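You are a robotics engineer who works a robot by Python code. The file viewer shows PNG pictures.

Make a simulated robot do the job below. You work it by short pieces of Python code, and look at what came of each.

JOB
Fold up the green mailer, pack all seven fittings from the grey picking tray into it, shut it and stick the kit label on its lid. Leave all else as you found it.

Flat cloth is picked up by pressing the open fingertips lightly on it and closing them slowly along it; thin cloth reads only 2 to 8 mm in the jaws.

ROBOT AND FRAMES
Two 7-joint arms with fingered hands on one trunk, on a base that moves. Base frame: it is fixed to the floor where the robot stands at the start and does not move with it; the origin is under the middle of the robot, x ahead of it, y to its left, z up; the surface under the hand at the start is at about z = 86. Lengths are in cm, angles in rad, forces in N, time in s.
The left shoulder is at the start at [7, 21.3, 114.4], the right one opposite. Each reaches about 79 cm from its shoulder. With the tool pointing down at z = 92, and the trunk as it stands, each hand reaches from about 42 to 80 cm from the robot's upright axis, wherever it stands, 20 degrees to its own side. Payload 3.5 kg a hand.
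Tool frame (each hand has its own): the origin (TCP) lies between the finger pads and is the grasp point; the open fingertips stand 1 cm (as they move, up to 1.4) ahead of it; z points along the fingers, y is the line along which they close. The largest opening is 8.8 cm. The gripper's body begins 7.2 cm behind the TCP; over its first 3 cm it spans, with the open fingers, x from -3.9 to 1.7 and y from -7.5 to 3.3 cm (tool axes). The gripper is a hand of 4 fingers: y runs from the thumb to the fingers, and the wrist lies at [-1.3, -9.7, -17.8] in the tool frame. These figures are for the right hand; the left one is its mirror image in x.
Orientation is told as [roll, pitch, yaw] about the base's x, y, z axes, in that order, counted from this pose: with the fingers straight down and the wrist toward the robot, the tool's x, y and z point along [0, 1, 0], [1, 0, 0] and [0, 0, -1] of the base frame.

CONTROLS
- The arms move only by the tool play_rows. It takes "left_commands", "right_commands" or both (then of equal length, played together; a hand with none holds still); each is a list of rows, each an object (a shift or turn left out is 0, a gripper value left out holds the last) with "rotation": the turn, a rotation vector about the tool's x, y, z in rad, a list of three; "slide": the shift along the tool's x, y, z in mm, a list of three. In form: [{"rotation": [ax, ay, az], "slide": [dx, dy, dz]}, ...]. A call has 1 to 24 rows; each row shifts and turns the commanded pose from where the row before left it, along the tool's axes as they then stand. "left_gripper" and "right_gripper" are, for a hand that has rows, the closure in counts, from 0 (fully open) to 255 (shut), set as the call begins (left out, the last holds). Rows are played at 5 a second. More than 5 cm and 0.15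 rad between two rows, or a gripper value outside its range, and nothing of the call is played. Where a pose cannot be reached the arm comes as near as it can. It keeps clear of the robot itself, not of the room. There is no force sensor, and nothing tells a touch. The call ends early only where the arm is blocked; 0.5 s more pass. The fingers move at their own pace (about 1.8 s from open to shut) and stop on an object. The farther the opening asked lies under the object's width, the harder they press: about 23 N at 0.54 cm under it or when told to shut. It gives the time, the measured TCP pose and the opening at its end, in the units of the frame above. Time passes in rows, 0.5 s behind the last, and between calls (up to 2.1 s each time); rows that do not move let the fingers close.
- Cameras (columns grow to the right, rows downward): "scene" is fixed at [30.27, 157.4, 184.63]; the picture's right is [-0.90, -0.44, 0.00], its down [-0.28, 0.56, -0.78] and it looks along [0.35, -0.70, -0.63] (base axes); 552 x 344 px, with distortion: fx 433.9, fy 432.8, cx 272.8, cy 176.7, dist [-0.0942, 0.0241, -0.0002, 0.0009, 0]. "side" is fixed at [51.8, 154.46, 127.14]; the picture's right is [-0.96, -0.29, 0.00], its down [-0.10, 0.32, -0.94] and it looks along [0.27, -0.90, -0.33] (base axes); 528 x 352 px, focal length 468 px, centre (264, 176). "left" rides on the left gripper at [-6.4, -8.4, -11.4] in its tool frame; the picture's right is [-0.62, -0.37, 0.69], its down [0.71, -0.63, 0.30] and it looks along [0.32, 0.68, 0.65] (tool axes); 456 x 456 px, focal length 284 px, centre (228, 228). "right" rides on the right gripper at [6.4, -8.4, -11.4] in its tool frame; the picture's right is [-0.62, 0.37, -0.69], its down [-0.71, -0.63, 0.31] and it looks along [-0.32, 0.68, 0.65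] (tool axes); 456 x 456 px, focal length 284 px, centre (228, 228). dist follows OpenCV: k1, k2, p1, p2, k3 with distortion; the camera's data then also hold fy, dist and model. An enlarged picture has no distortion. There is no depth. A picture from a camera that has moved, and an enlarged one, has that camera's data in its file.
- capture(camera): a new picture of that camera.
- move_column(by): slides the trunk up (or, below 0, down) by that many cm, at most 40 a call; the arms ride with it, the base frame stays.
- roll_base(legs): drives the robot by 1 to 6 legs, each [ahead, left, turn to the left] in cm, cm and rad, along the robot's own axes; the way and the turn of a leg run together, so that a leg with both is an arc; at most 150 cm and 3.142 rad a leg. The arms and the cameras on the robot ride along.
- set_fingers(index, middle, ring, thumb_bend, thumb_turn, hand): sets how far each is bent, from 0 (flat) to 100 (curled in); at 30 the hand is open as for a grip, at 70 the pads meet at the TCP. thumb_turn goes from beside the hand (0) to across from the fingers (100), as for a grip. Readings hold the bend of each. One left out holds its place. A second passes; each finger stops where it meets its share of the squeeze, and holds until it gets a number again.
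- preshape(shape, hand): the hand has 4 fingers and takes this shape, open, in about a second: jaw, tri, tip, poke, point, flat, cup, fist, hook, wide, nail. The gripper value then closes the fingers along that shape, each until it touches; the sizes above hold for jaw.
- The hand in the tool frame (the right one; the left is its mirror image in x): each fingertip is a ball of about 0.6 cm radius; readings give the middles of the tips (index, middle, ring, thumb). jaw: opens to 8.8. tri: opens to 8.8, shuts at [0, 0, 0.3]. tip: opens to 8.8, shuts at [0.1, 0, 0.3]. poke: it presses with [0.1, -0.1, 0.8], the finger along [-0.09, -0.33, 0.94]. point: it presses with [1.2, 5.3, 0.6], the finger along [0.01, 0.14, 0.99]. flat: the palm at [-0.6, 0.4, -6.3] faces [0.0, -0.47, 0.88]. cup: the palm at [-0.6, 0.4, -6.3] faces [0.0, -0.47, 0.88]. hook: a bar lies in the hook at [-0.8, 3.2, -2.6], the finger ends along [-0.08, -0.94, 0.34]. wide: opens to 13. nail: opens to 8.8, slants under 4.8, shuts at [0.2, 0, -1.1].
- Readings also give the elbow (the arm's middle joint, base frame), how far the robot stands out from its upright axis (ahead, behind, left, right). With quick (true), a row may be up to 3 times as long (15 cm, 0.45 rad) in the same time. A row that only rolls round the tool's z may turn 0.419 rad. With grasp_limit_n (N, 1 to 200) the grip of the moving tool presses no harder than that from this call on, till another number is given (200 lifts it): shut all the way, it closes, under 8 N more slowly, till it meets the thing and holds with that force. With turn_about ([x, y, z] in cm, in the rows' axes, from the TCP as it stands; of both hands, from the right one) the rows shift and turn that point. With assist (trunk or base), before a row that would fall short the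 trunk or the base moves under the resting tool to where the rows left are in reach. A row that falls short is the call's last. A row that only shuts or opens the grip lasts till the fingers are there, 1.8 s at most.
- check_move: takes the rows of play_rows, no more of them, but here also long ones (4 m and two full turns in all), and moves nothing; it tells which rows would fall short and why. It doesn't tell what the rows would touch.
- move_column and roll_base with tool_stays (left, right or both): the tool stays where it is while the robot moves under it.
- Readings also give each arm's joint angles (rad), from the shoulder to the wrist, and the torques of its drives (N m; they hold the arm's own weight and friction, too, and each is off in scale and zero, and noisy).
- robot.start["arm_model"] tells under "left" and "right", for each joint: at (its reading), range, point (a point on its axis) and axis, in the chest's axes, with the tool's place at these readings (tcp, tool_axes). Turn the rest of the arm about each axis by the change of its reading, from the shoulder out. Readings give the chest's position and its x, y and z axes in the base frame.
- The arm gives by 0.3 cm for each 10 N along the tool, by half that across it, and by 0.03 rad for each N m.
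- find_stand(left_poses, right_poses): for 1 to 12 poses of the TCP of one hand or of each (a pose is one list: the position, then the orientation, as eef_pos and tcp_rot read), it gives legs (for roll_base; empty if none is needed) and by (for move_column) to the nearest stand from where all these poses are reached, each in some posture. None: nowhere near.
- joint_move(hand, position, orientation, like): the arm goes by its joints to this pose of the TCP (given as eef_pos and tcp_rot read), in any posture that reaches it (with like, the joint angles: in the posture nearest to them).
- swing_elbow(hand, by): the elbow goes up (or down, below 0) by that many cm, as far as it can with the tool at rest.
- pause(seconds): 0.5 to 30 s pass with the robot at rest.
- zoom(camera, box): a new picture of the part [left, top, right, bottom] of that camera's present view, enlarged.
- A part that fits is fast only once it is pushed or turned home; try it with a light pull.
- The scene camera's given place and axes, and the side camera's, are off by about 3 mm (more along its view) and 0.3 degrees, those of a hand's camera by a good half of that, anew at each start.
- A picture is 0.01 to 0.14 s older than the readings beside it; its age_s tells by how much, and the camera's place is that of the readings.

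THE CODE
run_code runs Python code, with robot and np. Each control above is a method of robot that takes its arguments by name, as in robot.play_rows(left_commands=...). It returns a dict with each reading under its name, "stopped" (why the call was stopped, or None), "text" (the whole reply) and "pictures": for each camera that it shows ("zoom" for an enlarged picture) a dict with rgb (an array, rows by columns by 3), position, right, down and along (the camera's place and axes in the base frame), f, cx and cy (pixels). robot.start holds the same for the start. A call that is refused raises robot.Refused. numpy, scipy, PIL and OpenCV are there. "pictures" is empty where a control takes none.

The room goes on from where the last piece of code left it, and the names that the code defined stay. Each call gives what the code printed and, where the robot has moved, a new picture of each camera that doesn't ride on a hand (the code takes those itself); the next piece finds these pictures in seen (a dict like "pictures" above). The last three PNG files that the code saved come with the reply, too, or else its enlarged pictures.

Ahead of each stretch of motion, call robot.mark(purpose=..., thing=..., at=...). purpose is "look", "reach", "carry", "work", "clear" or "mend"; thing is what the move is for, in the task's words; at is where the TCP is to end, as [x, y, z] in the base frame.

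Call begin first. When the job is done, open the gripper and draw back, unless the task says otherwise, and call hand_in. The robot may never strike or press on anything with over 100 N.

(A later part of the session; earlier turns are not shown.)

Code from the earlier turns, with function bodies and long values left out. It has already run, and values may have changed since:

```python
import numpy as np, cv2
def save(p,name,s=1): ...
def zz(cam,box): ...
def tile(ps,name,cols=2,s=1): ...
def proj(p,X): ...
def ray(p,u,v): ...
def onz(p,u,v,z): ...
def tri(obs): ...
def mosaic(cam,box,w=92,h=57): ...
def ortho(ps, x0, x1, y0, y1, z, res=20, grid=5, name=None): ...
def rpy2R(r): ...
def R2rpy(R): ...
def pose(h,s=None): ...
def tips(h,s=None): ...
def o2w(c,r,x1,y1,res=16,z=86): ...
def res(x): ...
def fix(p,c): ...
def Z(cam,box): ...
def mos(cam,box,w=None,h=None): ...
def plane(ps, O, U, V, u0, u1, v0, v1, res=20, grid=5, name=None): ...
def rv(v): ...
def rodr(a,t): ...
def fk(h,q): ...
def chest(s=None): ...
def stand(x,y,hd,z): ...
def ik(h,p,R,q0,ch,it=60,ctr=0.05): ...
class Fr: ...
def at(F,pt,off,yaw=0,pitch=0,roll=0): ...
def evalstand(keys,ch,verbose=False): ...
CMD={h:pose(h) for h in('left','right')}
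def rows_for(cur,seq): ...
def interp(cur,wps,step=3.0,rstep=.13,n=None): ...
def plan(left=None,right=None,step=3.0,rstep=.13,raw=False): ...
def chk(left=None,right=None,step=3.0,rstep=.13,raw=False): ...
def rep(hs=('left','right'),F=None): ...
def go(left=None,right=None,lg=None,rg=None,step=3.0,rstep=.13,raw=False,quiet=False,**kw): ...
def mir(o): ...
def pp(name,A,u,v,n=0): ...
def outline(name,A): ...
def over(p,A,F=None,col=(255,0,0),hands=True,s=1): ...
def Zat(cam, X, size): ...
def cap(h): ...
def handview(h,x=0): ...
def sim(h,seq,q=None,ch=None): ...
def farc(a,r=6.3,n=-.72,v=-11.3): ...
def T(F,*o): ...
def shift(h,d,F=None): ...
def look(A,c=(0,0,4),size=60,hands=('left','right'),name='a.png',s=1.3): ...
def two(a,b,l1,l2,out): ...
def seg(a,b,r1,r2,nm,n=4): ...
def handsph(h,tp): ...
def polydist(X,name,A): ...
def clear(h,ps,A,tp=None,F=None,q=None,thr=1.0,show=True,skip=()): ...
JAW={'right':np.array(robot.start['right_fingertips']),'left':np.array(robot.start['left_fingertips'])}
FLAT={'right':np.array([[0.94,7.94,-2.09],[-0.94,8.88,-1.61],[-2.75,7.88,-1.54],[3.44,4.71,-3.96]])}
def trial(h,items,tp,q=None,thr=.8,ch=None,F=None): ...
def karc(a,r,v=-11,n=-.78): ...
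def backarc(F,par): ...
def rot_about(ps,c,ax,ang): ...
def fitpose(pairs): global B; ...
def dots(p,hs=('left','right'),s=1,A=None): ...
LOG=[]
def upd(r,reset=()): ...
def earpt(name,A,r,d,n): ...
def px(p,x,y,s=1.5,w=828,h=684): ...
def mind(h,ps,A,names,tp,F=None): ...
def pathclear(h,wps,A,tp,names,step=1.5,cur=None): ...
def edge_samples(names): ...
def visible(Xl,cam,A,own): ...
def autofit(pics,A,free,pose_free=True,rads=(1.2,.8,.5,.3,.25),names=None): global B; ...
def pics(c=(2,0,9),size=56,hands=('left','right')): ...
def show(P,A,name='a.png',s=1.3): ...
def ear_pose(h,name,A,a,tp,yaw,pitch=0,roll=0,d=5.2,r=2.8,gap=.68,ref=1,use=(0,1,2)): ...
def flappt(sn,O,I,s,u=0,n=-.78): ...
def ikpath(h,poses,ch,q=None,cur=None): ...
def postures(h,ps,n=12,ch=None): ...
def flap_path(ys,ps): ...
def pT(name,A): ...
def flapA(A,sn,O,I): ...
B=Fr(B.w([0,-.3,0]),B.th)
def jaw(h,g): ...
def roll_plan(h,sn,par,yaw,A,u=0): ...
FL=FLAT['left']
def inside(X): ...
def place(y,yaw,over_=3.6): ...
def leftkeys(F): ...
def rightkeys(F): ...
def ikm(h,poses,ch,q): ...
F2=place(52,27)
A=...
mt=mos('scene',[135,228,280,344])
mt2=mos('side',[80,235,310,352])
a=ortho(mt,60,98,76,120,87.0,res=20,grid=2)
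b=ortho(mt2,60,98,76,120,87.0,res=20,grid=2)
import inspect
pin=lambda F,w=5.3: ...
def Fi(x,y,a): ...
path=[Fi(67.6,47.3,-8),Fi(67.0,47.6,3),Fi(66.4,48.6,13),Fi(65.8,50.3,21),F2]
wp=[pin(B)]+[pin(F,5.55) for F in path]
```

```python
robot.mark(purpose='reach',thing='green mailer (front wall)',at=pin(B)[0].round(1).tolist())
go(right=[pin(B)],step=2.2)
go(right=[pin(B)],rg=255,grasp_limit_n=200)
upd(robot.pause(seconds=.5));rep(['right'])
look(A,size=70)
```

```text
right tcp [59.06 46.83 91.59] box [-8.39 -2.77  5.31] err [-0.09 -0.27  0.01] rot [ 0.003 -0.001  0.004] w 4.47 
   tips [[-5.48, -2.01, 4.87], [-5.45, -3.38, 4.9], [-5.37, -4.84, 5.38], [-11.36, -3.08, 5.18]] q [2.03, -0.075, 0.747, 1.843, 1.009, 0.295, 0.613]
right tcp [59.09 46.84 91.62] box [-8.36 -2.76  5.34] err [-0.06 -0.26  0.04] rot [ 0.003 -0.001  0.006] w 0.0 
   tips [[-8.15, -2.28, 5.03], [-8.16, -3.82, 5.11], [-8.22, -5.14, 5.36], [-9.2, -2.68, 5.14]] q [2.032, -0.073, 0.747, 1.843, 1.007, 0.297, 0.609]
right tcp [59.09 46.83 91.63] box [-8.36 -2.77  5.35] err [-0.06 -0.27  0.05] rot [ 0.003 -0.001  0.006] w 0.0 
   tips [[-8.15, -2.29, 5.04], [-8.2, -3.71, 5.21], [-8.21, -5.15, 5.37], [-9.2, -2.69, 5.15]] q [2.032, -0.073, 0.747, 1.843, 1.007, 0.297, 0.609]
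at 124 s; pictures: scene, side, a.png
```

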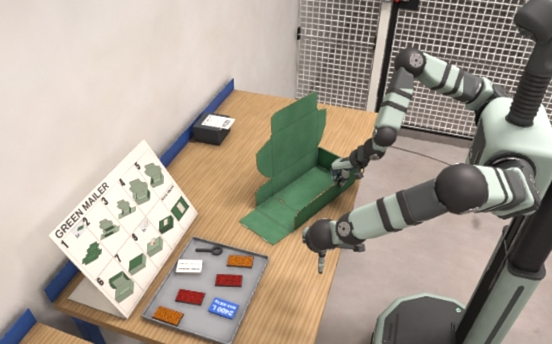

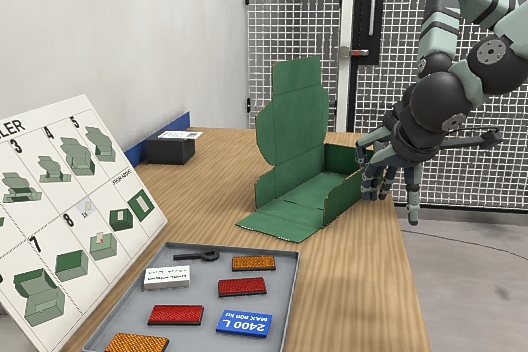

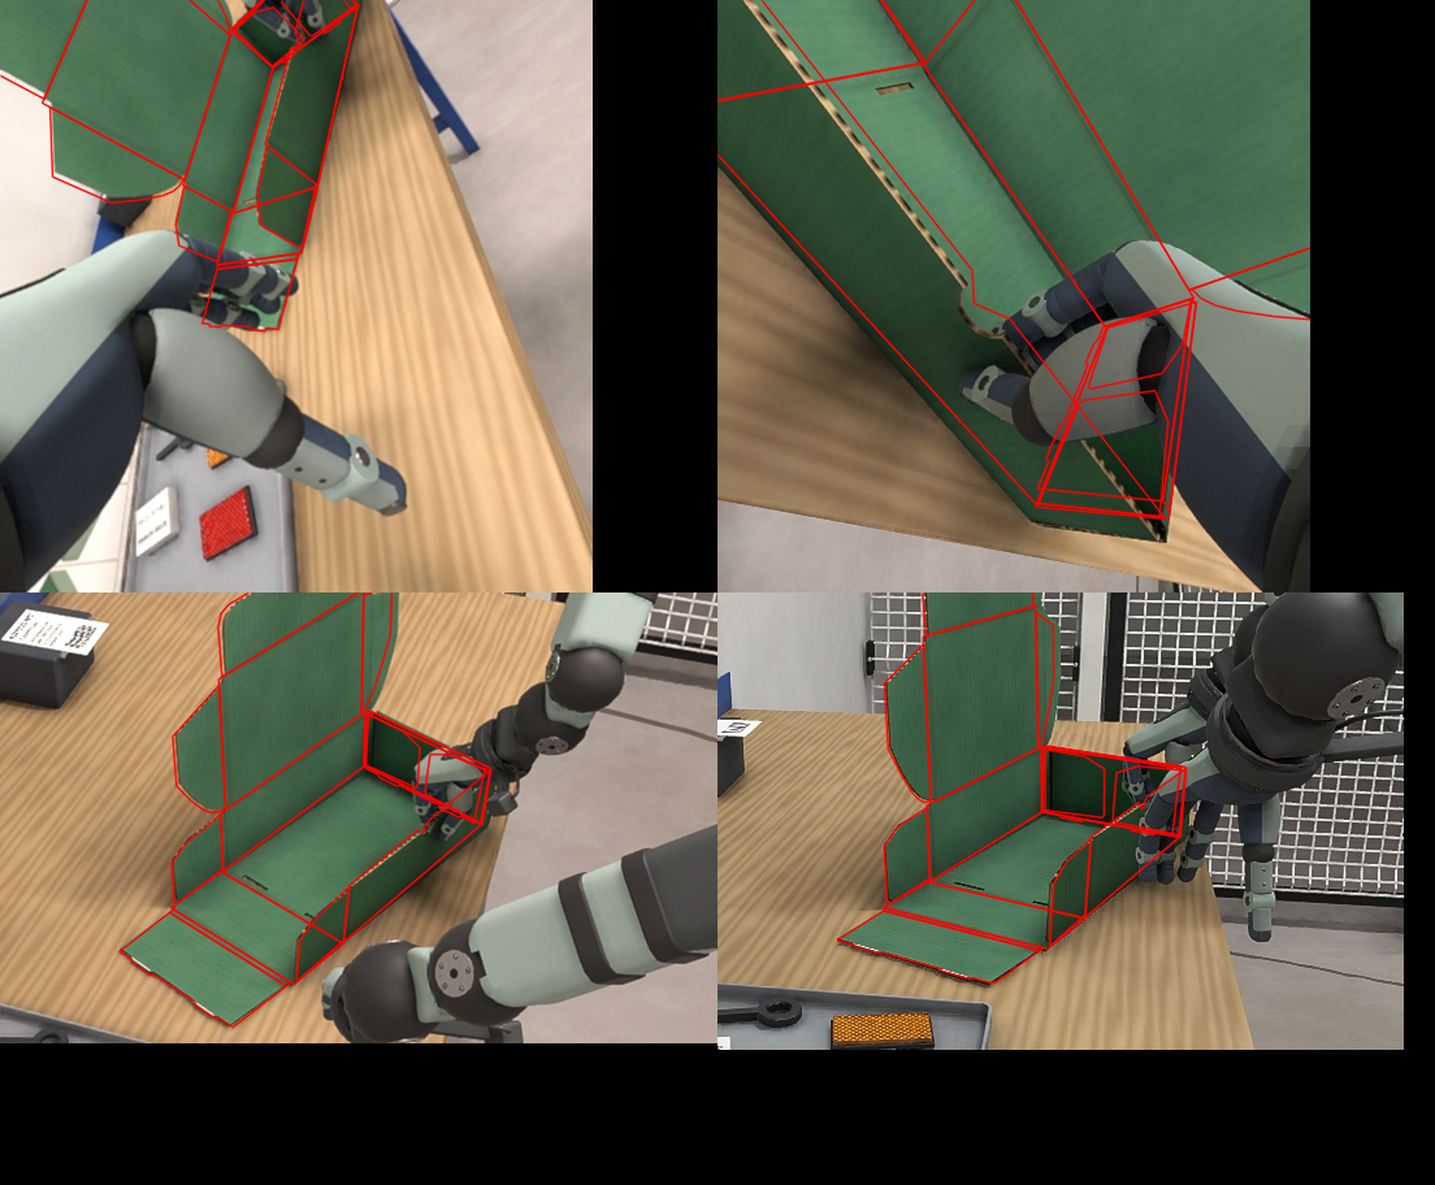

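```python
pin2=lambda F,w=5.55:at(F,(-7.95,-2.35,w),(0,0,0),5,0)
wp=[pin(B,5.55)]+[pin2(F) for F in path]
robot.mark(purpose='carry',thing='green mailer',at=wp[-1][0].round(1).tolist())
go(right=wp,step=1.6,rstep=.07)
upd(robot.pause(seconds=.5))
Bold=B;B=F2
P=pics((0,6,8),66)
A=autofit(P,A,['F','K','D','Wl','Wr','Kel','Fel','Ol'],rads=(2,1.2,.8,.5,.3,.25))
show(P,A)
```

```text
right tcp [59.29 46.12 92.03] box [-7.97 -3.4   5.75] err [-0.05 -0.2   0.2 ] rot [ 0.    -0.001  0.003] w 0.0 
   tips [[-8.09, -2.93, 5.39], [-7.31, -4.21, 5.58], [-6.73, -5.26, 5.87], [-8.64, -3.75, 5.59]] q [2.094, 0.244, 0.576, 1.974, 0.353, 0.405, -0.452]
pose [ 0.35 -2.32 -6.73] [66.77 50.09 86.28] 20.27 {'F': np.float64(93.4), 'K': np.float64(92.4), 'D': np.float64(-6.7), 'Wl': np.float64(-16.3), 'Wr': np.float64(-47.9), 'Kel': np.float64(6.4), 'Fel': np.float64(354.9), 'Ol': np.float64(0.1)} n 1004 med 0.28
at 127 s; pictures: scene, side, a.png
```

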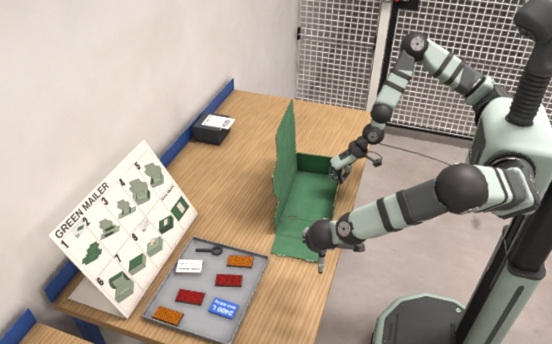

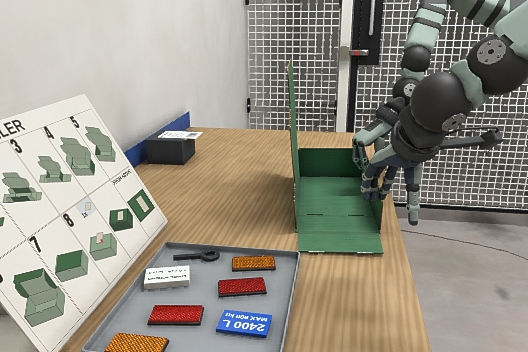

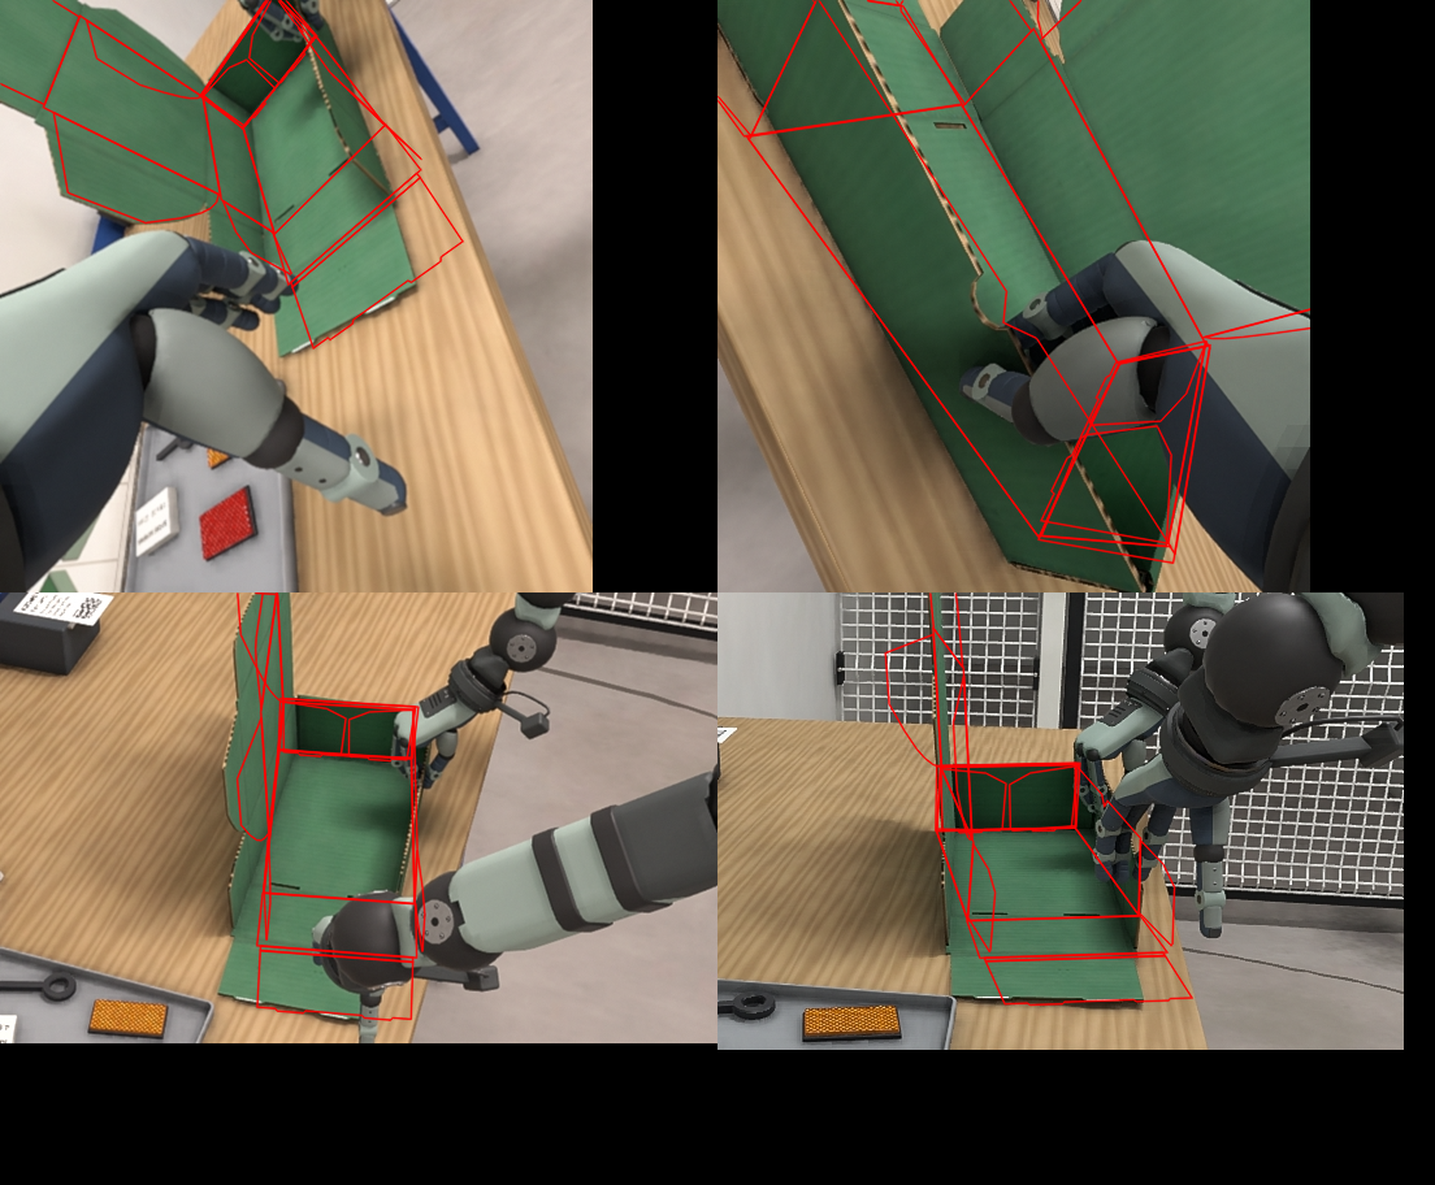

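```python
A={**A,'F':89,'K':87,'D':0,'Wl':0,'Wr':-10,'Kel':0,'Fel':0,'Ol':1}
B=Fi(66.6,50.6,13)
A=autofit(P,A,['F','K','D'],rads=(1.5,1.2,.8,.5,.3,.25))
show(P,A)
print([B.w(x).round(1) for x in [(8,29.3,0),(-8,29.3,0)]])
tile([Zat('scene',(67,81,86.5),16),Zat('side',(67,81,86.5),16)],'b.png',2,1.2)
```

```text
pose [-0.22 -0.65 -1.28] [66.53 49.91 86.28] 11.72 {'F': np.float64(90.7), 'K': np.float64(86.3), 'D': np.float64(-1.5)} n 1694 med 0.39
[array([68.4, 80.2, 86.3]), array([52.7, 77. , 86.3])]
at 127 s; pictures: a.png, b.png
```

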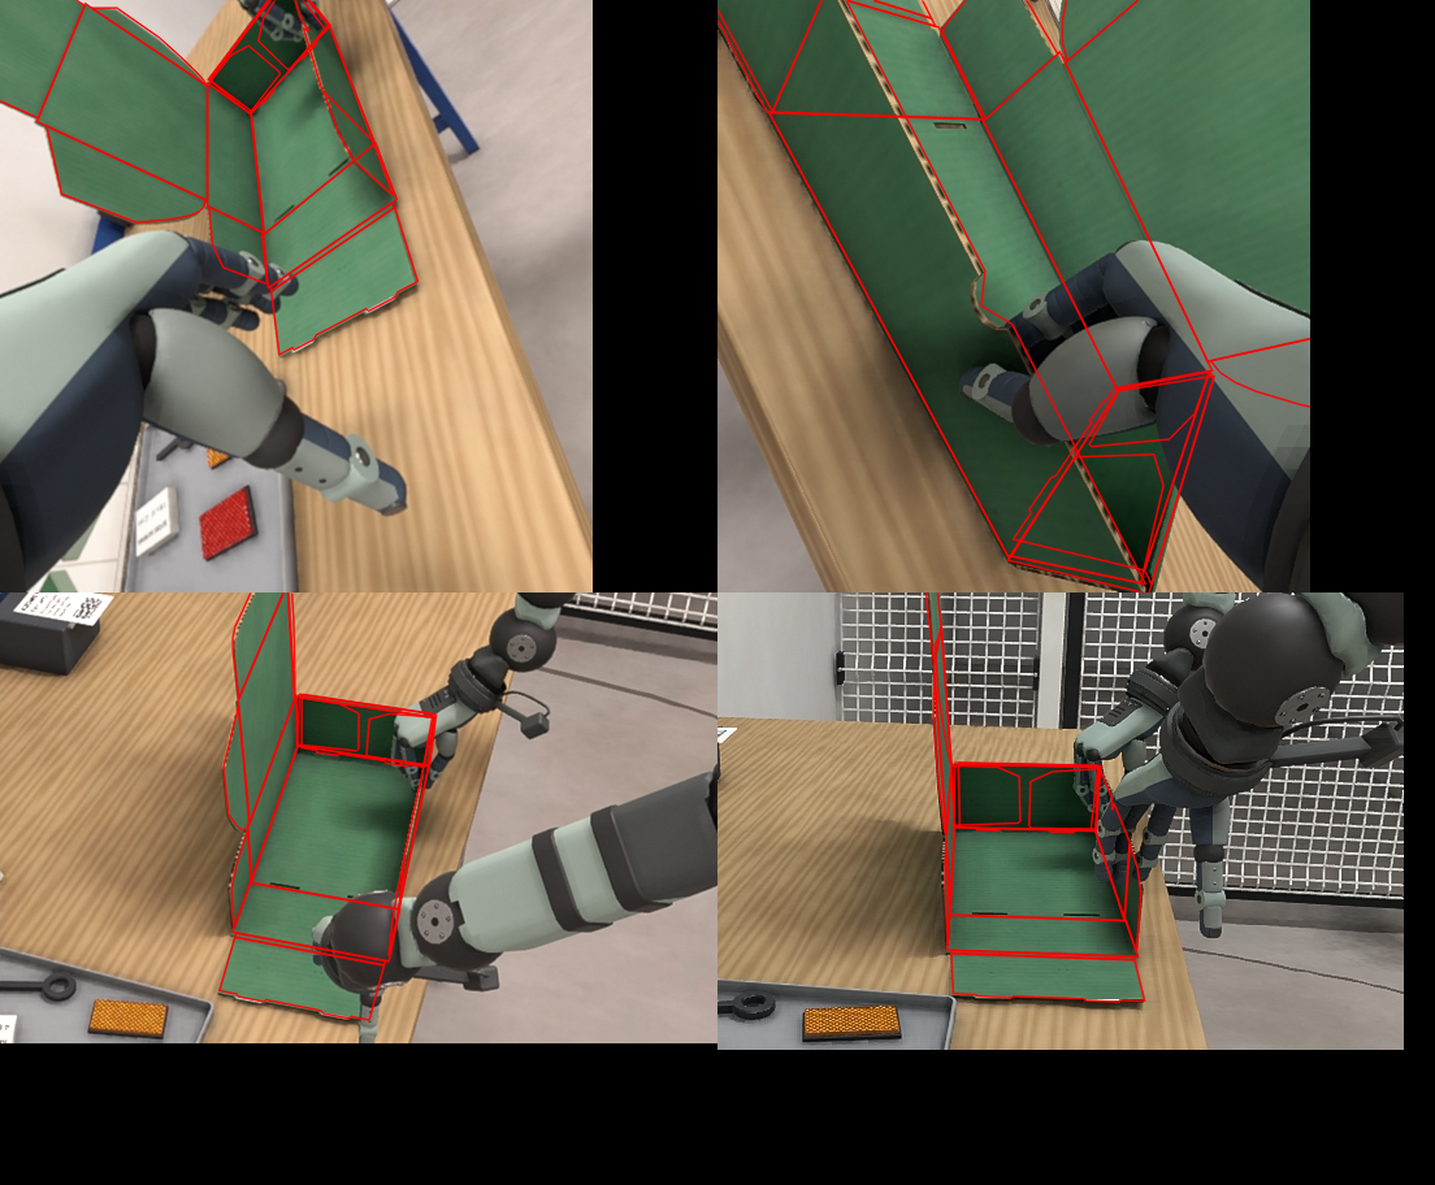

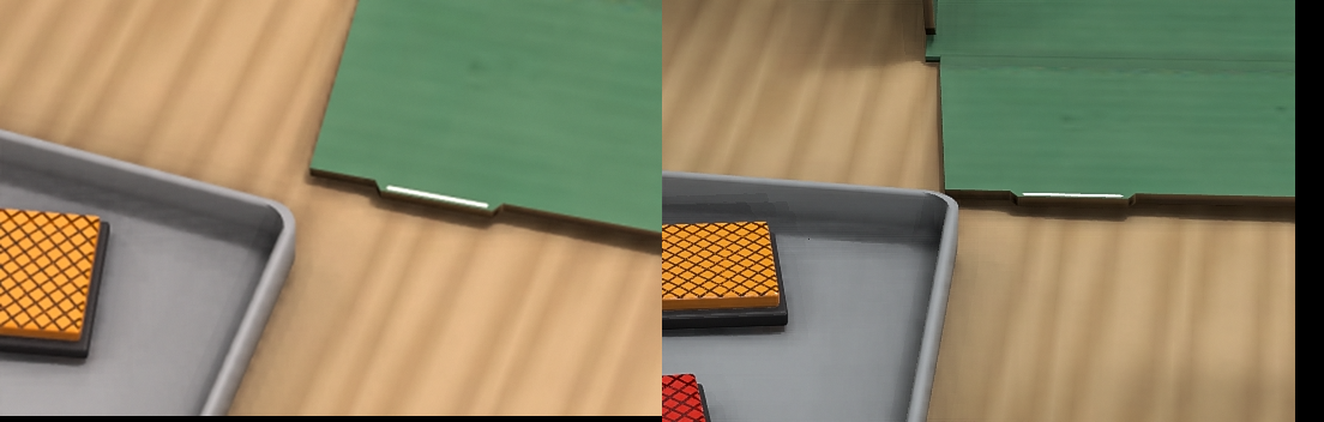

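```python
c0=CMD['right'][0].copy();p0,R0_=CMD['right']
wp=[]
for a,dy in [(5,-.3),(10,-.2),(15.5,0)]:
    p,R=rot_about((p0,R0_),c0,[0,0,1],a);wp.append((p+np.array([0,dy,0]),R))
print(ikpath('right',wp,chest(),cur=CMD['right']))
robot.mark(purpose='carry',thing='green mailer',at=wp[-1][0].round(1).tolist())
go(right=wp,step=1.6,rstep=.06)
upd(robot.pause(seconds=.5))
B=Fr(F2.O.copy(),np.radians(26))
P=pics((0,6,8),66)
A=autofit(P,A,['F','K','D'],rads=(1.5,1.2,.8,.5,.3,.25))
show(P,A)
print([round(float(inside(B.w(x))),1) for x in [(-8,29.3,0),(-8.2,12.7,0),(-8.2,-13.3,0)]])
```

```text
[0.58, 0.59, 0.61]
right tcp [59.24 46.03 92.01] box [-7.93 -2.32  5.73] err [-0.2  -0.23  0.18] rot [-0.002 -0.002 -0.002] w 0.0 
   tips [[-7.94, -1.84, 5.37], [-7.33, -3.07, 5.48], [-6.96, -4.49, 5.99], [-8.71, -2.75, 5.52]] q [2.091, 0.309, 0.513, 1.937, 0.148, 0.265, -0.806]
pose [-0.61  0.34  4.64] [64.71 52.04 86.28] 30.64 {'F': np.float64(90.0), 'K': np.float64(81.2), 'D': np.float64(6.4)} n 1680 med 0.36
[-6.3, -0.0, 10.2]
at 129 s; pictures: scene, side, a.png
```

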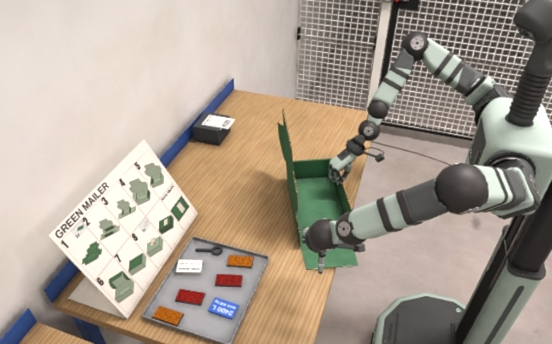

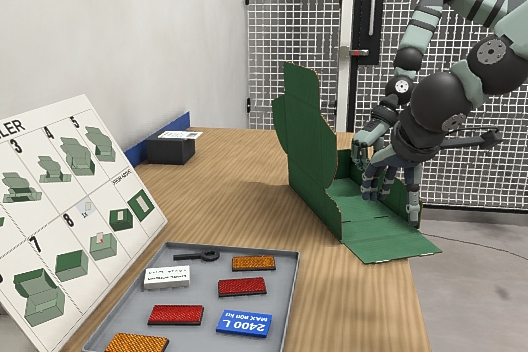

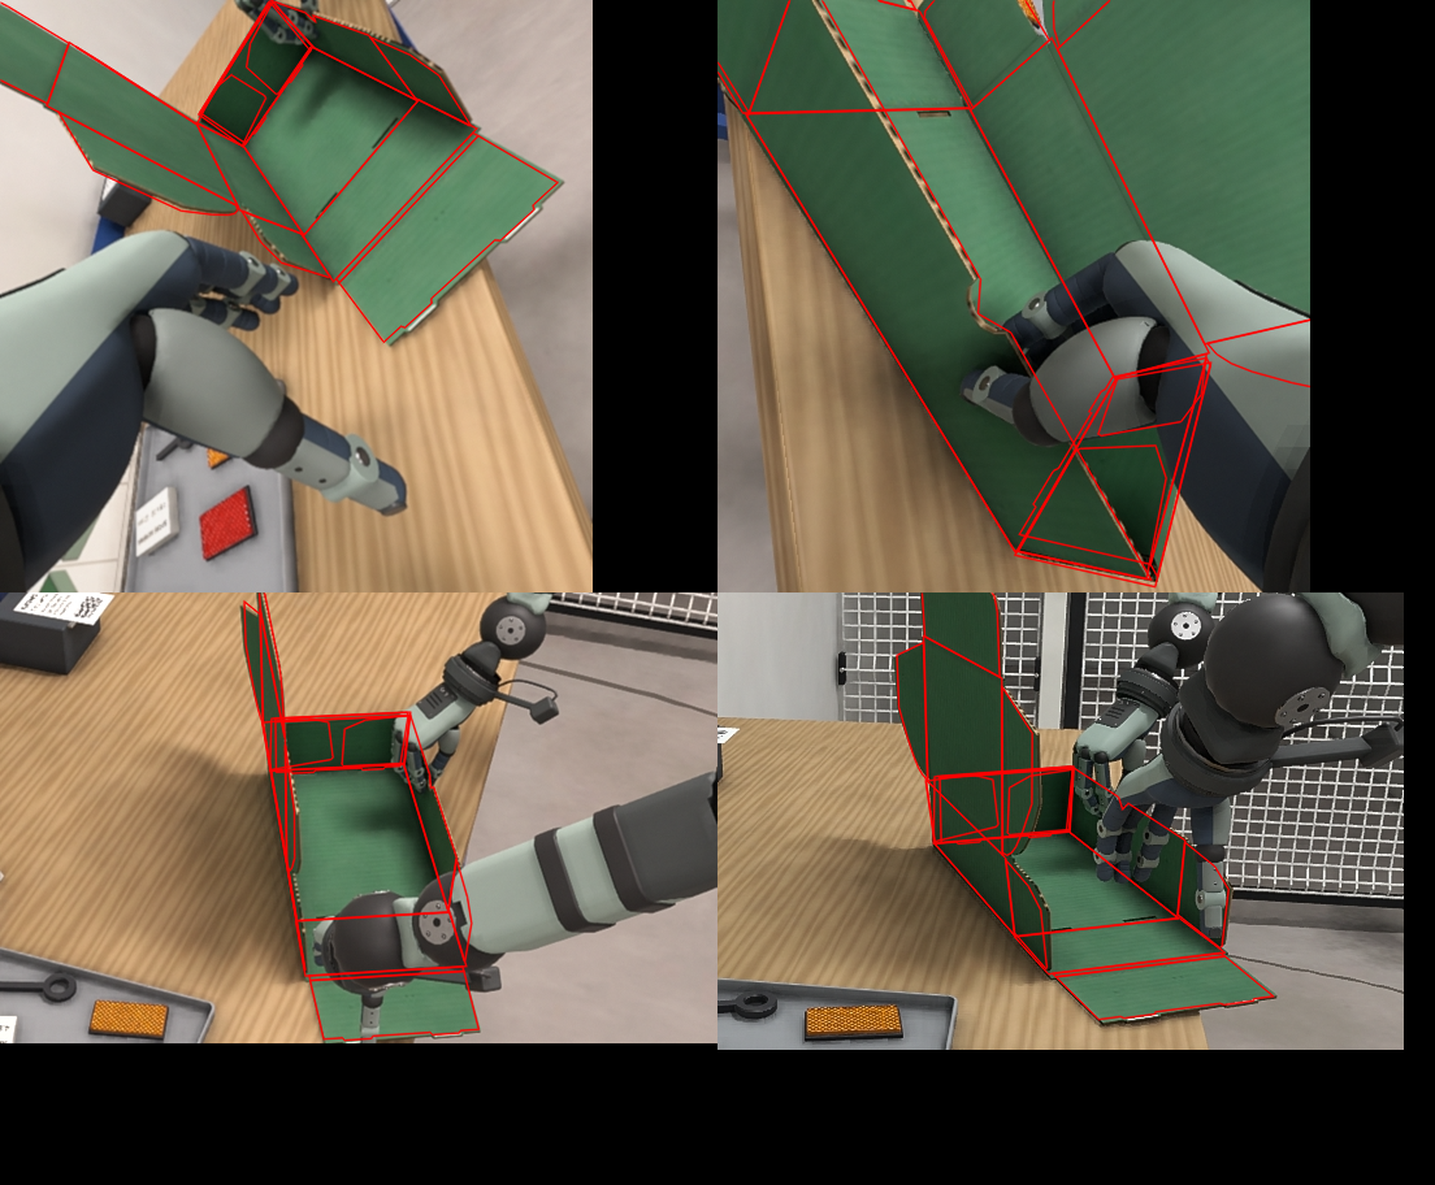

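```python
print(FL, FLAT['left'] is FL)
A.update(K=87,D=0)
def leftseq(A):
    h='left';tp=FL;o=[]
    o.append(('pre',at(B,(11.4,18.3,3.0),tp[1],-95),A))
    for a,y in [(7,95),(25,95),(45,92),(65,86),(85,78),(105,70),(122,64),(137,60)]:
        ps,A2=ear_pose(h,'Kel',A,a,tp,-y);o.append(('K%d'%a,ps,A2))
    A1={**A,'Kel':94}
    ps,A2=ear_pose(h,'Kel',A,112,tp,-66,gap=.9);o.append(('back',ps,A1))
    for pt,y in [((2.4,14.2,3.2),72),((-1,19.5,3.4),80),((-5.5,23,3.4),86),((-11.2,22.4,3.2),88),((-11.8,18.8,2.9),86)]:
        o.append(('via',at(B,pt,tp[1],-y),A1))
    for a,y in [(0,84),(20,84),(42,86),(65,89),(85,94),(105,98),(122,101),(135,102)]:
        ps,A2=ear_pose(h,'Fel',A1,a,tp,-y);o.append(('F%d'%a,ps,A2))
    A1={**A1,'Fel':92}
    for pt,y,p in [((-4,16,3.6),95,0),((-7,27,3.5),75,8),((-9.6,29.6,1.5),70,10),((-9.8,29.6,-1.5),70,10),((-6.9,27.1,-1.9),70,10),((-6.8,26.9,.9),70,10)]:
        o.append(('out',at(B,pt,tp[1],-y,p),A1))
    for O,I,s,u,y,p in [(13,9,5.2,-5.2,74,10),(22,17,5.1,-3.5,78,9),(33,28,5.1,-2,83,7),(45,40,5.1,-.8,87,5),(60,40,5.4,0,90,5),(72,55,5.3,0,90,5),(82,72,5.1,0,90,5),(89,88,5.0,0,90,5),(90,103,4.9,0,90,5)]:
        o.append(('fl%d/%d'%(O,I),at(B,flappt('l',O,I,s,u),tp[1],-y,p),flapA(A1,'l',O,I)))
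    return o
LS=leftseq(A)
q=trial('left',LS,FL)
par=[(54,52,5.2,-1.8,30,0),(56,53,5.2,-.78,32,0),(65,58,5.2,-.78,32,0),(74,66,5.2,-.78,30,0),(83,77,5.1,-.78,28,0),(90,90,5.0,-.78,25,0),(90,98,4.9,-.78,22,40),(90,108,4.8,-.78,18,80),(90,126,4.8,-.78,15,113),(90,143,4.8,-.78,12,147),(90,162,4.8,-.78,10,188),(90,180,4.8,-.78,8,232)]
RP=roll_plan('left','l',par,-90,{**A,'Kel':92,'Fel':92})
print(ikpath('left',[r[0] for r in RP],chest(),q=q,cur=LS[-1][1]))
```

```text
[[-0.94  7.94 -2.09]
 [ 0.94  8.88 -1.61]
 [ 2.75  7.88 -1.54]
 [-3.44  4.71 -3.96]] True
pre ik 0.0/0.96 ['Kel:idx2 0.5']
K7 ik 0.0/0.95 ['Kel:idxT -0.1']
K25 ik 0.0/0.95 ['Kel:idxT -0.1']
K45 ik 0.0/0.93 ['Kel:idxT -0.1']
K65 ik 0.0/0.84 ['Kel:idxT -0.1']
K85 ik 0.0/0.70 ['Kel:midT -0.1']
K105 ik 0.0/0.62 ['Kel:midT -0.1']
K122 ik 0.0/0.59 ['Kel:midT -0.1']
K137 ik 0.0/0.60 ['Kel:midT -0.1']
back ik 0.0/0.58 ['Kel:idx2 -0.7']
via ik 0.0/0.58 []
via ik 0.0/0.51 []
via ik 0.0/0.42 []
via ik 0.0/0.24 []
via ik 0.0/0.21 []
F0 ik 0.0/0.24 ['Fel:ringT -0.1']
F20 ik 0.0/0.32 ['Fel:ringT -0.1']
F42 ik 0.0/0.44 ['Fel:ringT -0.1']
F65 ik 0.0/0.56 ['Fel:midT -0.1']
F85 ik 0.0/0.66 ['Fel:midT -0.1']
F105 ik 0.0/0.74 ['Fel:midT -0.1']
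F122 ik 0.0/0.73 ['Fel:midT -0.1']
F135 ik 0.0/0.72 ['Fel:idxT -0.1']
out ik 0.0/0.61 []
out ik 0.0/0.33 []
out ik 0.0/0.30 []
out ik 0.0/0.38 []
out ik 0.0/0.44 ['Il:mid2 0.0']
out ik 0.0/0.36 ['Il:ringT -0.2']
fl13/9 ik 0.0/0.39 ['Il:idx2 -0.7']
fl22/17 ik 0.0/0.43 ['Il:idx2 -0.5']
fl33/28 ik 0.0/0.48 ['Il:midT 0.0']
fl45/40 ik 0.0/0.54 ['Il:midT 0.0']
fl60/40 ik 0.0/0.61 ['Il:midT 0.0']
fl72/55 ik 0.0/0.63 ['Il:midT 0.0']
fl82/72 ik 0.0/0.68 ['Il:midT 0.0']
fl89/88 ik 0.0/0.69 ['Il:ringT -0.1']
fl90/103 ik 0.0/0.72 ['Il:ringT -0.4']
54 52 0 tip [ 0.  17.8 12.5] thumb [-0.9 26.5  7.7] []
56 53 0 tip [ 0.  16.3 12.4] thumb [-0.9 24.8  7.2] ['Il:midT 0.0']
65 58 0 tip [ 0.  13.9 12.6] thumb [-0.9 22.4  7.4] ['Il:midT 0.0']
74 66 0 tip [-0.  11.3 12.2] thumb [-0.9 19.9  7.3] ['Il:midT 0.0']
83 77 0 tip [-0.   8.8 10.9] thumb [-0.9 17.7  6.3] ['Il:midT 0.0']
90 90 0 tip [-0.   7.3  9.1] thumb [-0.8 16.3  5. ] ['Il:idxT -0.0']
90 98 40 tip [0.  7.3 8.4] thumb [-0.9 15.3  5.3] ['Il:idxT -0.0']
90 108 80 tip [-0.   7.4  7.5] thumb [-0.9 14.3  5.4] ['Il:idxT -0.0']
90 126 113 tip [0.  7.8 6. ] thumb [-0.9 13.7  4.5] ['Fel:thT 0.6', 'Ol:thT 0.2', 'Il:idxT -0.0']
90 143 147 tip [-0.   8.6  4.7] thumb [-0.9 13.5  3.8] ['Fel:thT 0.4', 'Ol:thT -0.1', 'Il:idxT -0.0']
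90 162 188 tip [-0.   9.9  3.7] thumb [-0.9 13.4  3.1] ['Fel:thT 0.3', 'Ol:thT -0.2', 'Il:idxT 0.0']
90 180 232 tip [-0.  11.3  3.1] thumb [-0.9 13.4  2.8] ['Kel:ringT 0.3', 'Fel:thT 0.3', 'Ol:thT -0.2', 'Il:ringT -0.0']
[0.7, 0.72, 0.72, 0.72, 0.76, 0.79, 0.79, 0.79, 0.81, 0.82, 0.82, 0.81]
at 129 s; pictures: none, as the robot has not moved
```

```python
robot.mark(purpose='carry',thing='green mailer',at=(CMD['right'][0]-[0,0,.4]).round(1).tolist())
p,R=rot_about(CMD['right'],CMD['right'][0],[0,0,1],-6)
go(right=[(p-[0,0,.4],R)],step=.25,rstep=.06,quiet=True)
tpR=JAW['right']
hold=lambda w:at(B,(-2.2,-2.4,w),tpR[1],0,-3)
print(clear('right',hold(.6),A,tpR))
robot.mark(purpose='reach',thing='green mailer (base, to hold it)',at=hold(1.6)[0].round(1).tolist())
c=CMD['right']
seq=[c,c,c]+interp(c,[hold(3.2),hold(1.8)],.9,.06)
go(right=seq,rg=0,raw=True)
upd(robot.pause(seconds=.5));rep(['right'])
P=pics((0,6,8),66)
A=autofit(P,A,['F','K','D','Ol'],rads=(1.5,1.2,.8,.5,.3,.25))
show(P,A)
```

```text
base:midT -0.0, F:th1 0.4, table:midT 0.3
['base:midT -0.0', 'F:th1 0.4', 'table:midT 0.3']
right tcp [59.25 46.92 88.68] box [-7.31 -1.62  2.4 ] err [-0.1  -0.12  0.05] rot [ 0.002 -0.001  0.004] w 8.67 
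   tips [[-2.65, -1.12, 1.88], [-2.39, -2.48, 1.83], [-2.31, -3.96, 2.11], [-12.39, -1.62, 2.55]] q [2.0, 0.173, 0.574, 1.878, 0.365, 0.379, -0.408]
right tcp [59.26 46.93 88.71] box [-7.29 -1.61  2.43] err [-0.08 -0.11  0.08] rot [ 0.002 -0.001  0.004] w 8.67 
   tips [[-2.63, -1.11, 1.91], [-2.38, -2.47, 1.86], [-2.3, -3.95, 2.14], [-12.38, -1.62, 2.58]] q [2.002, 0.173, 0.574, 1.878, 0.365, 0.379, -0.408]
pose [0.03 0.2  0.57] [64.64 52.23 86.28] 31.22 {'F': np.float64(90.5), 'K': np.float64(85.8), 'D': np.float64(1.4), 'Ol': np.float64(0.4)} n 1740 med 0.34
at 135 s; pictures: scene, side, a.png
```

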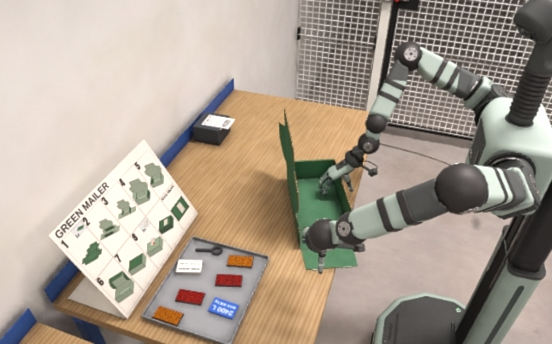

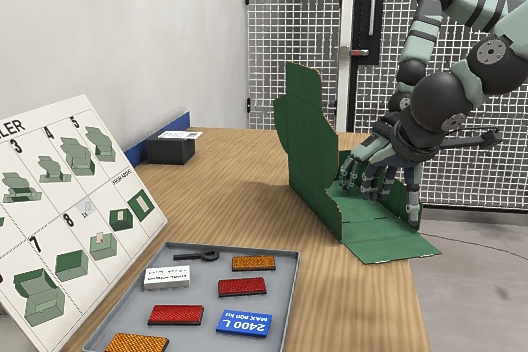

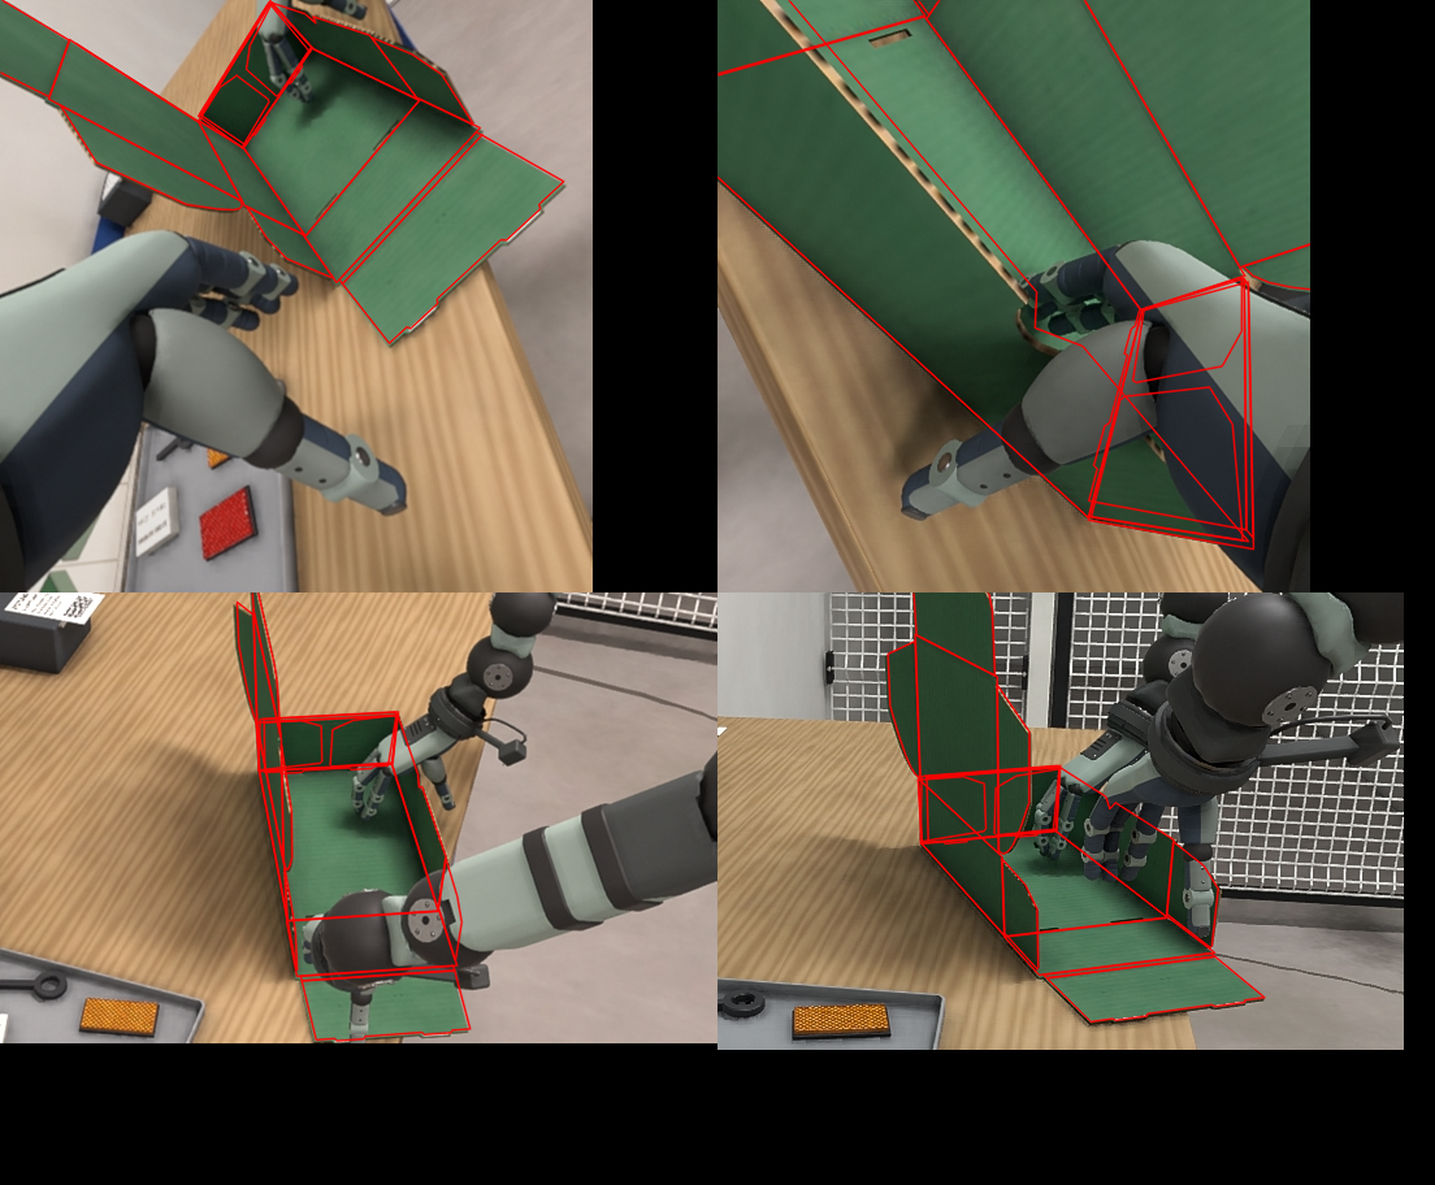

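```python
A.update(F=89.5,K=86.5,D=.5,Ol=.5)
LS=leftseq(A)
wl=[at(B,(11.8,24,7.0),FL[1],-94),LS[0][1]]
pathclear('left',wl,A,FL,['Kel','Wl','Il','Ol'],step=3)
robot.mark(purpose='reach',thing='green mailer (back left ear)',at=LS[0][1][0].round(1).tolist())
upd(robot.preshape(shape='flat',hand='left'))
go(left=wl,right=[hold(-.15)],step={'left':2.2,'right':.5})
upd(robot.pause(seconds=.5));rep()
P=pics((4,12,6),44)
A=autofit(P,A,['Kel','Fel'],rads=(.8,.5,.3,.25))
show(P,A)
```

```text
[ 6.9 26.5 12.9] {'Kel': 7.63, 'Wl': 6.61, 'Il': 11.73, 'Ol': 12.66}
[ 8.2 25.9 10.7] {'Kel': 5.73, 'Wl': 7.11, 'Il': 9.73, 'Ol': 10.5}
[ 9.4 25.3  8.4] {'Kel': 4.51, 'Wl': 8.04, 'Il': 7.91, 'Ol': 8.57}
[ 9.9 23.8  6.6] {'Kel': 3.16, 'Wl': 7.71, 'Il': 6.23, 'Ol': 6.65}
[ 9.8 21.6  5. ] {'Kel': 1.11, 'Wl': 6.71, 'Il': 4.7, 'Ol': 4.67}
[ 9.6 19.4  3.5] {'Kel': 0.42, 'Wl': 5.87, 'Il': 3.64, 'Ol': 3.06}
left tcp [60.18 81.42 87.89] box [11.32 27.28  1.61] err [0.08 0.05 0.22] rot [-0.003  0.     0.004] w 0.03 
   tips [[9.74, 19.5, 3.54], [11.42, 18.28, 3.24], [13.34, 18.93, 3.6], [7.57, 22.9, 5.63]] q [1.805, 0.599, 0.314, 1.147, -0.271, -0.747, -1.583]
right tcp [59.12 47.07 87.26] box [-7.39 -1.55  0.98] err [-0.18 -0.05  0.58] rot [-0.001 -0.027 -0.002] w 8.63 
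   tips [[-2.72, -1.08, 0.58], [-2.43, -2.48, 0.55], [-2.41, -3.92, 0.83], [-12.48, -1.52, 1.0]] q [1.958, 0.162, 0.559, 1.862, 0.335, 0.431, -0.428]
left tcp [60.16 81.42 87.92] box [11.3  27.29  1.64] err [0.06 0.06 0.25] rot [-0.003  0.     0.004] w 0.03 
   tips [[9.77, 19.4, 3.49], [11.41, 18.29, 3.27], [13.33, 18.94, 3.63], [7.56, 22.91, 5.66]] q [1.805, 0.599, 0.316, 1.147, -0.271, -0.747, -1.583]
right tcp [59.14 47.08 87.54] box [-7.37 -1.55  1.26] err [-0.16 -0.05  0.86] rot [-0.    -0.028 -0.004] w 8.72 
   tips [[-2.69, -1.09, 0.87], [-2.49, -2.45, 0.73], [-2.39, -3.93, 1.11], [-12.46, -1.51, 1.27]] q [1.96, 0.164, 0.559, 1.862, 0.335, 0.433, -0.428]
pose [ 0.05 -0.05 -0.05] [64.71 52.21 86.28] 31.17 {'Kel': np.float64(0.5), 'Fel': np.float64(1.1)} n 1058 med 0.39
at 139 s; pictures: scene, side, a.png
```

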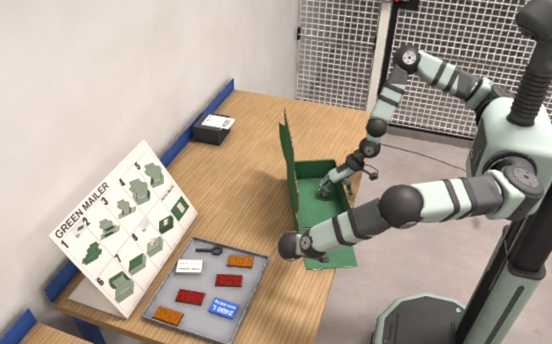

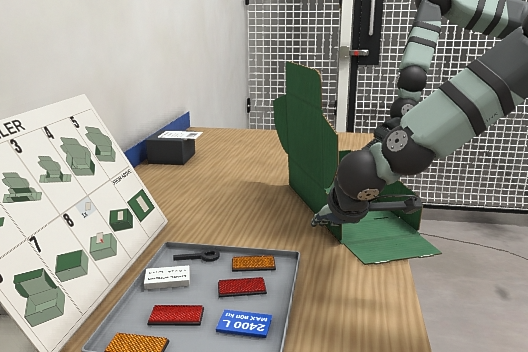

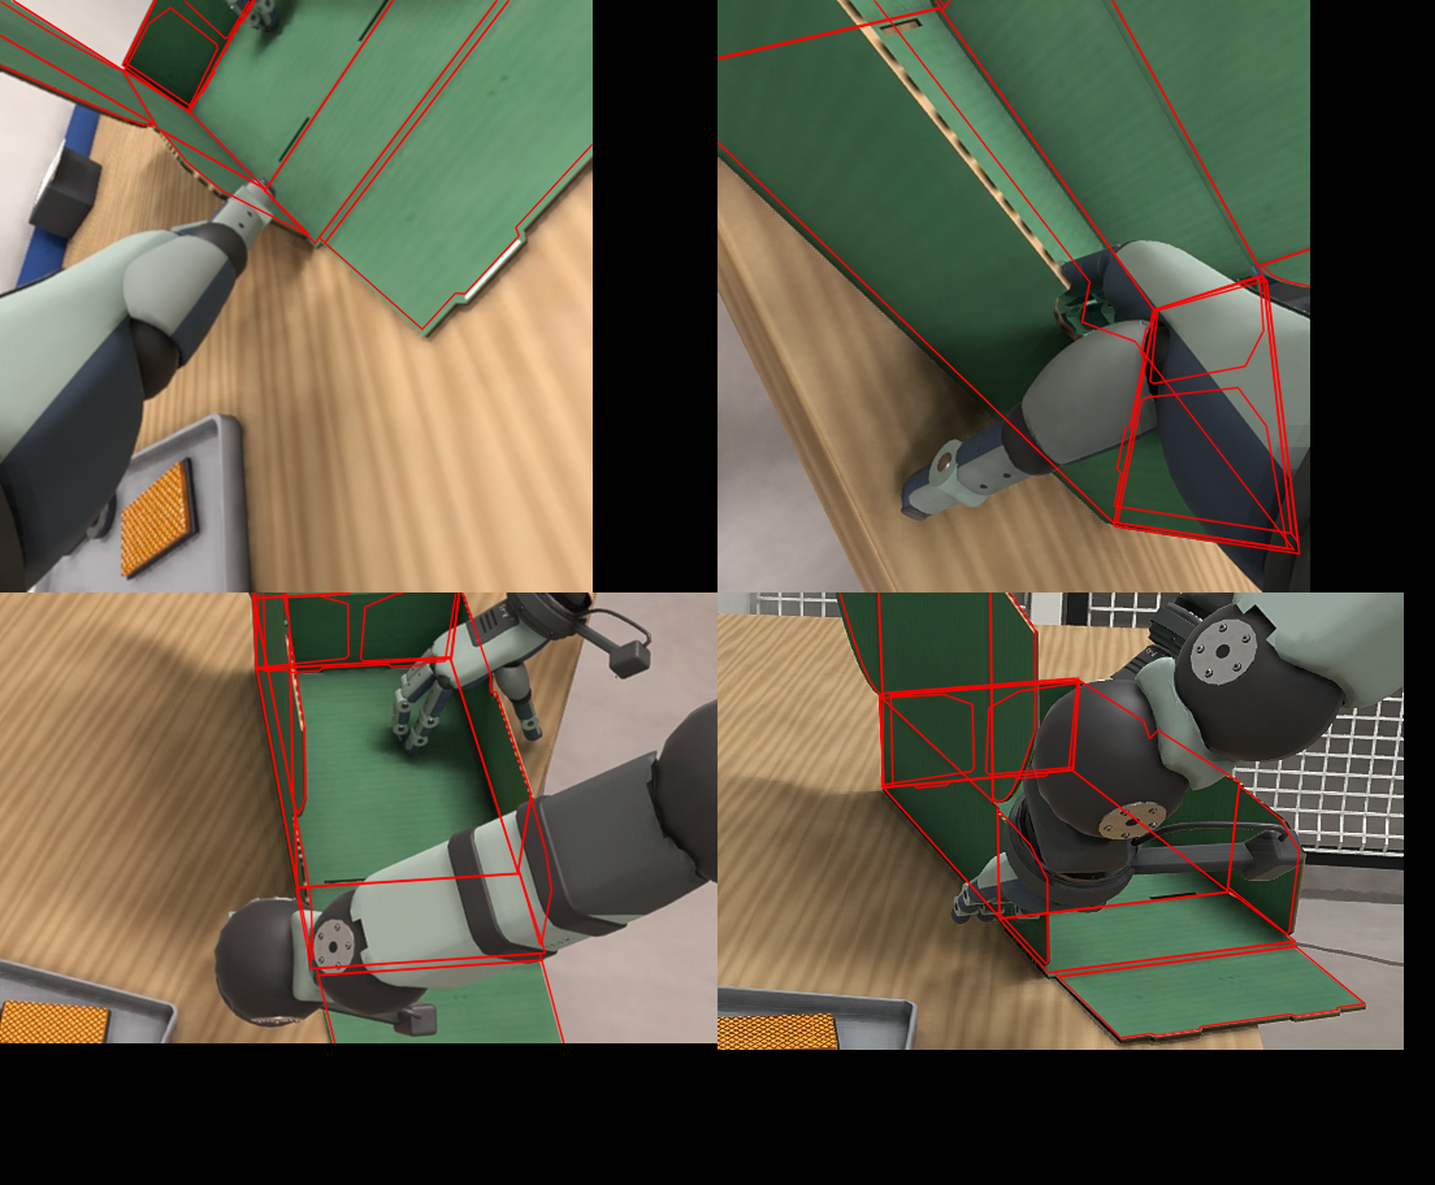

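```python
A.update(Kel=0,Fel=0)
LS=leftseq(A);D_={}
for i,(l,p,a) in enumerate(LS): print(i,l,end='; ')
wl=[p for l,p,a in LS[1:9]]
robot.mark(purpose='work',thing='green mailer (back left ear)',at=wl[-1][0].round(1).tolist())
go(left=wl,step=1.5,rstep=.1)
A['Kel']=135
P=pics((4,10,5),40)
A=autofit(P,A,['Kel','K','D'],rads=(1.0,.8,.5,.3,.25))
show(P,A)
```

```text
0 pre; 1 K7; 2 K25; 3 K45; 4 K65; 5 K85; 6 K105; 7 K122; 8 K137; 9 back; 10 via; 11 via; 12 via; 13 via; 14 via; 15 F0; 16 F20; 17 F42; 18 F65; 19 F85; 20 F105; 21 F122; 22 F135; 23 out; 24 out; 25 out; 26 out; 27 out; 28 out; 29 fl13/9; 30 fl22/17; 31 fl33/28; 32 fl45/40; 33 fl60/40; 34 fl72/55; 35 fl82/72; 36 fl89/88; 37 fl90/103; left tcp [55.52 65.73 87.51] box [-0.86 16.33  1.23] err [ 0.06 -0.11 -0.2 ] rot [-0.005  0.003 -0.005] w 8.08 
   tips [[2.25, 8.88, 3.37], [4.29, 9.03, 2.91], [5.54, 10.59, 3.21], [-1.45, 10.6, 5.27]] q [1.969, 0.478, 0.435, 1.911, 0.033, 0.283, -1.04]
pose [0.21 0.02 0.05] [64.88 52.34 86.28] 31.22 {'Kel': np.float64(138.5), 'K': np.float64(87.8), 'D': np.float64(-0.6)} n 1139 med 0.35
at 143 s; pictures: scene, side, a.png
```

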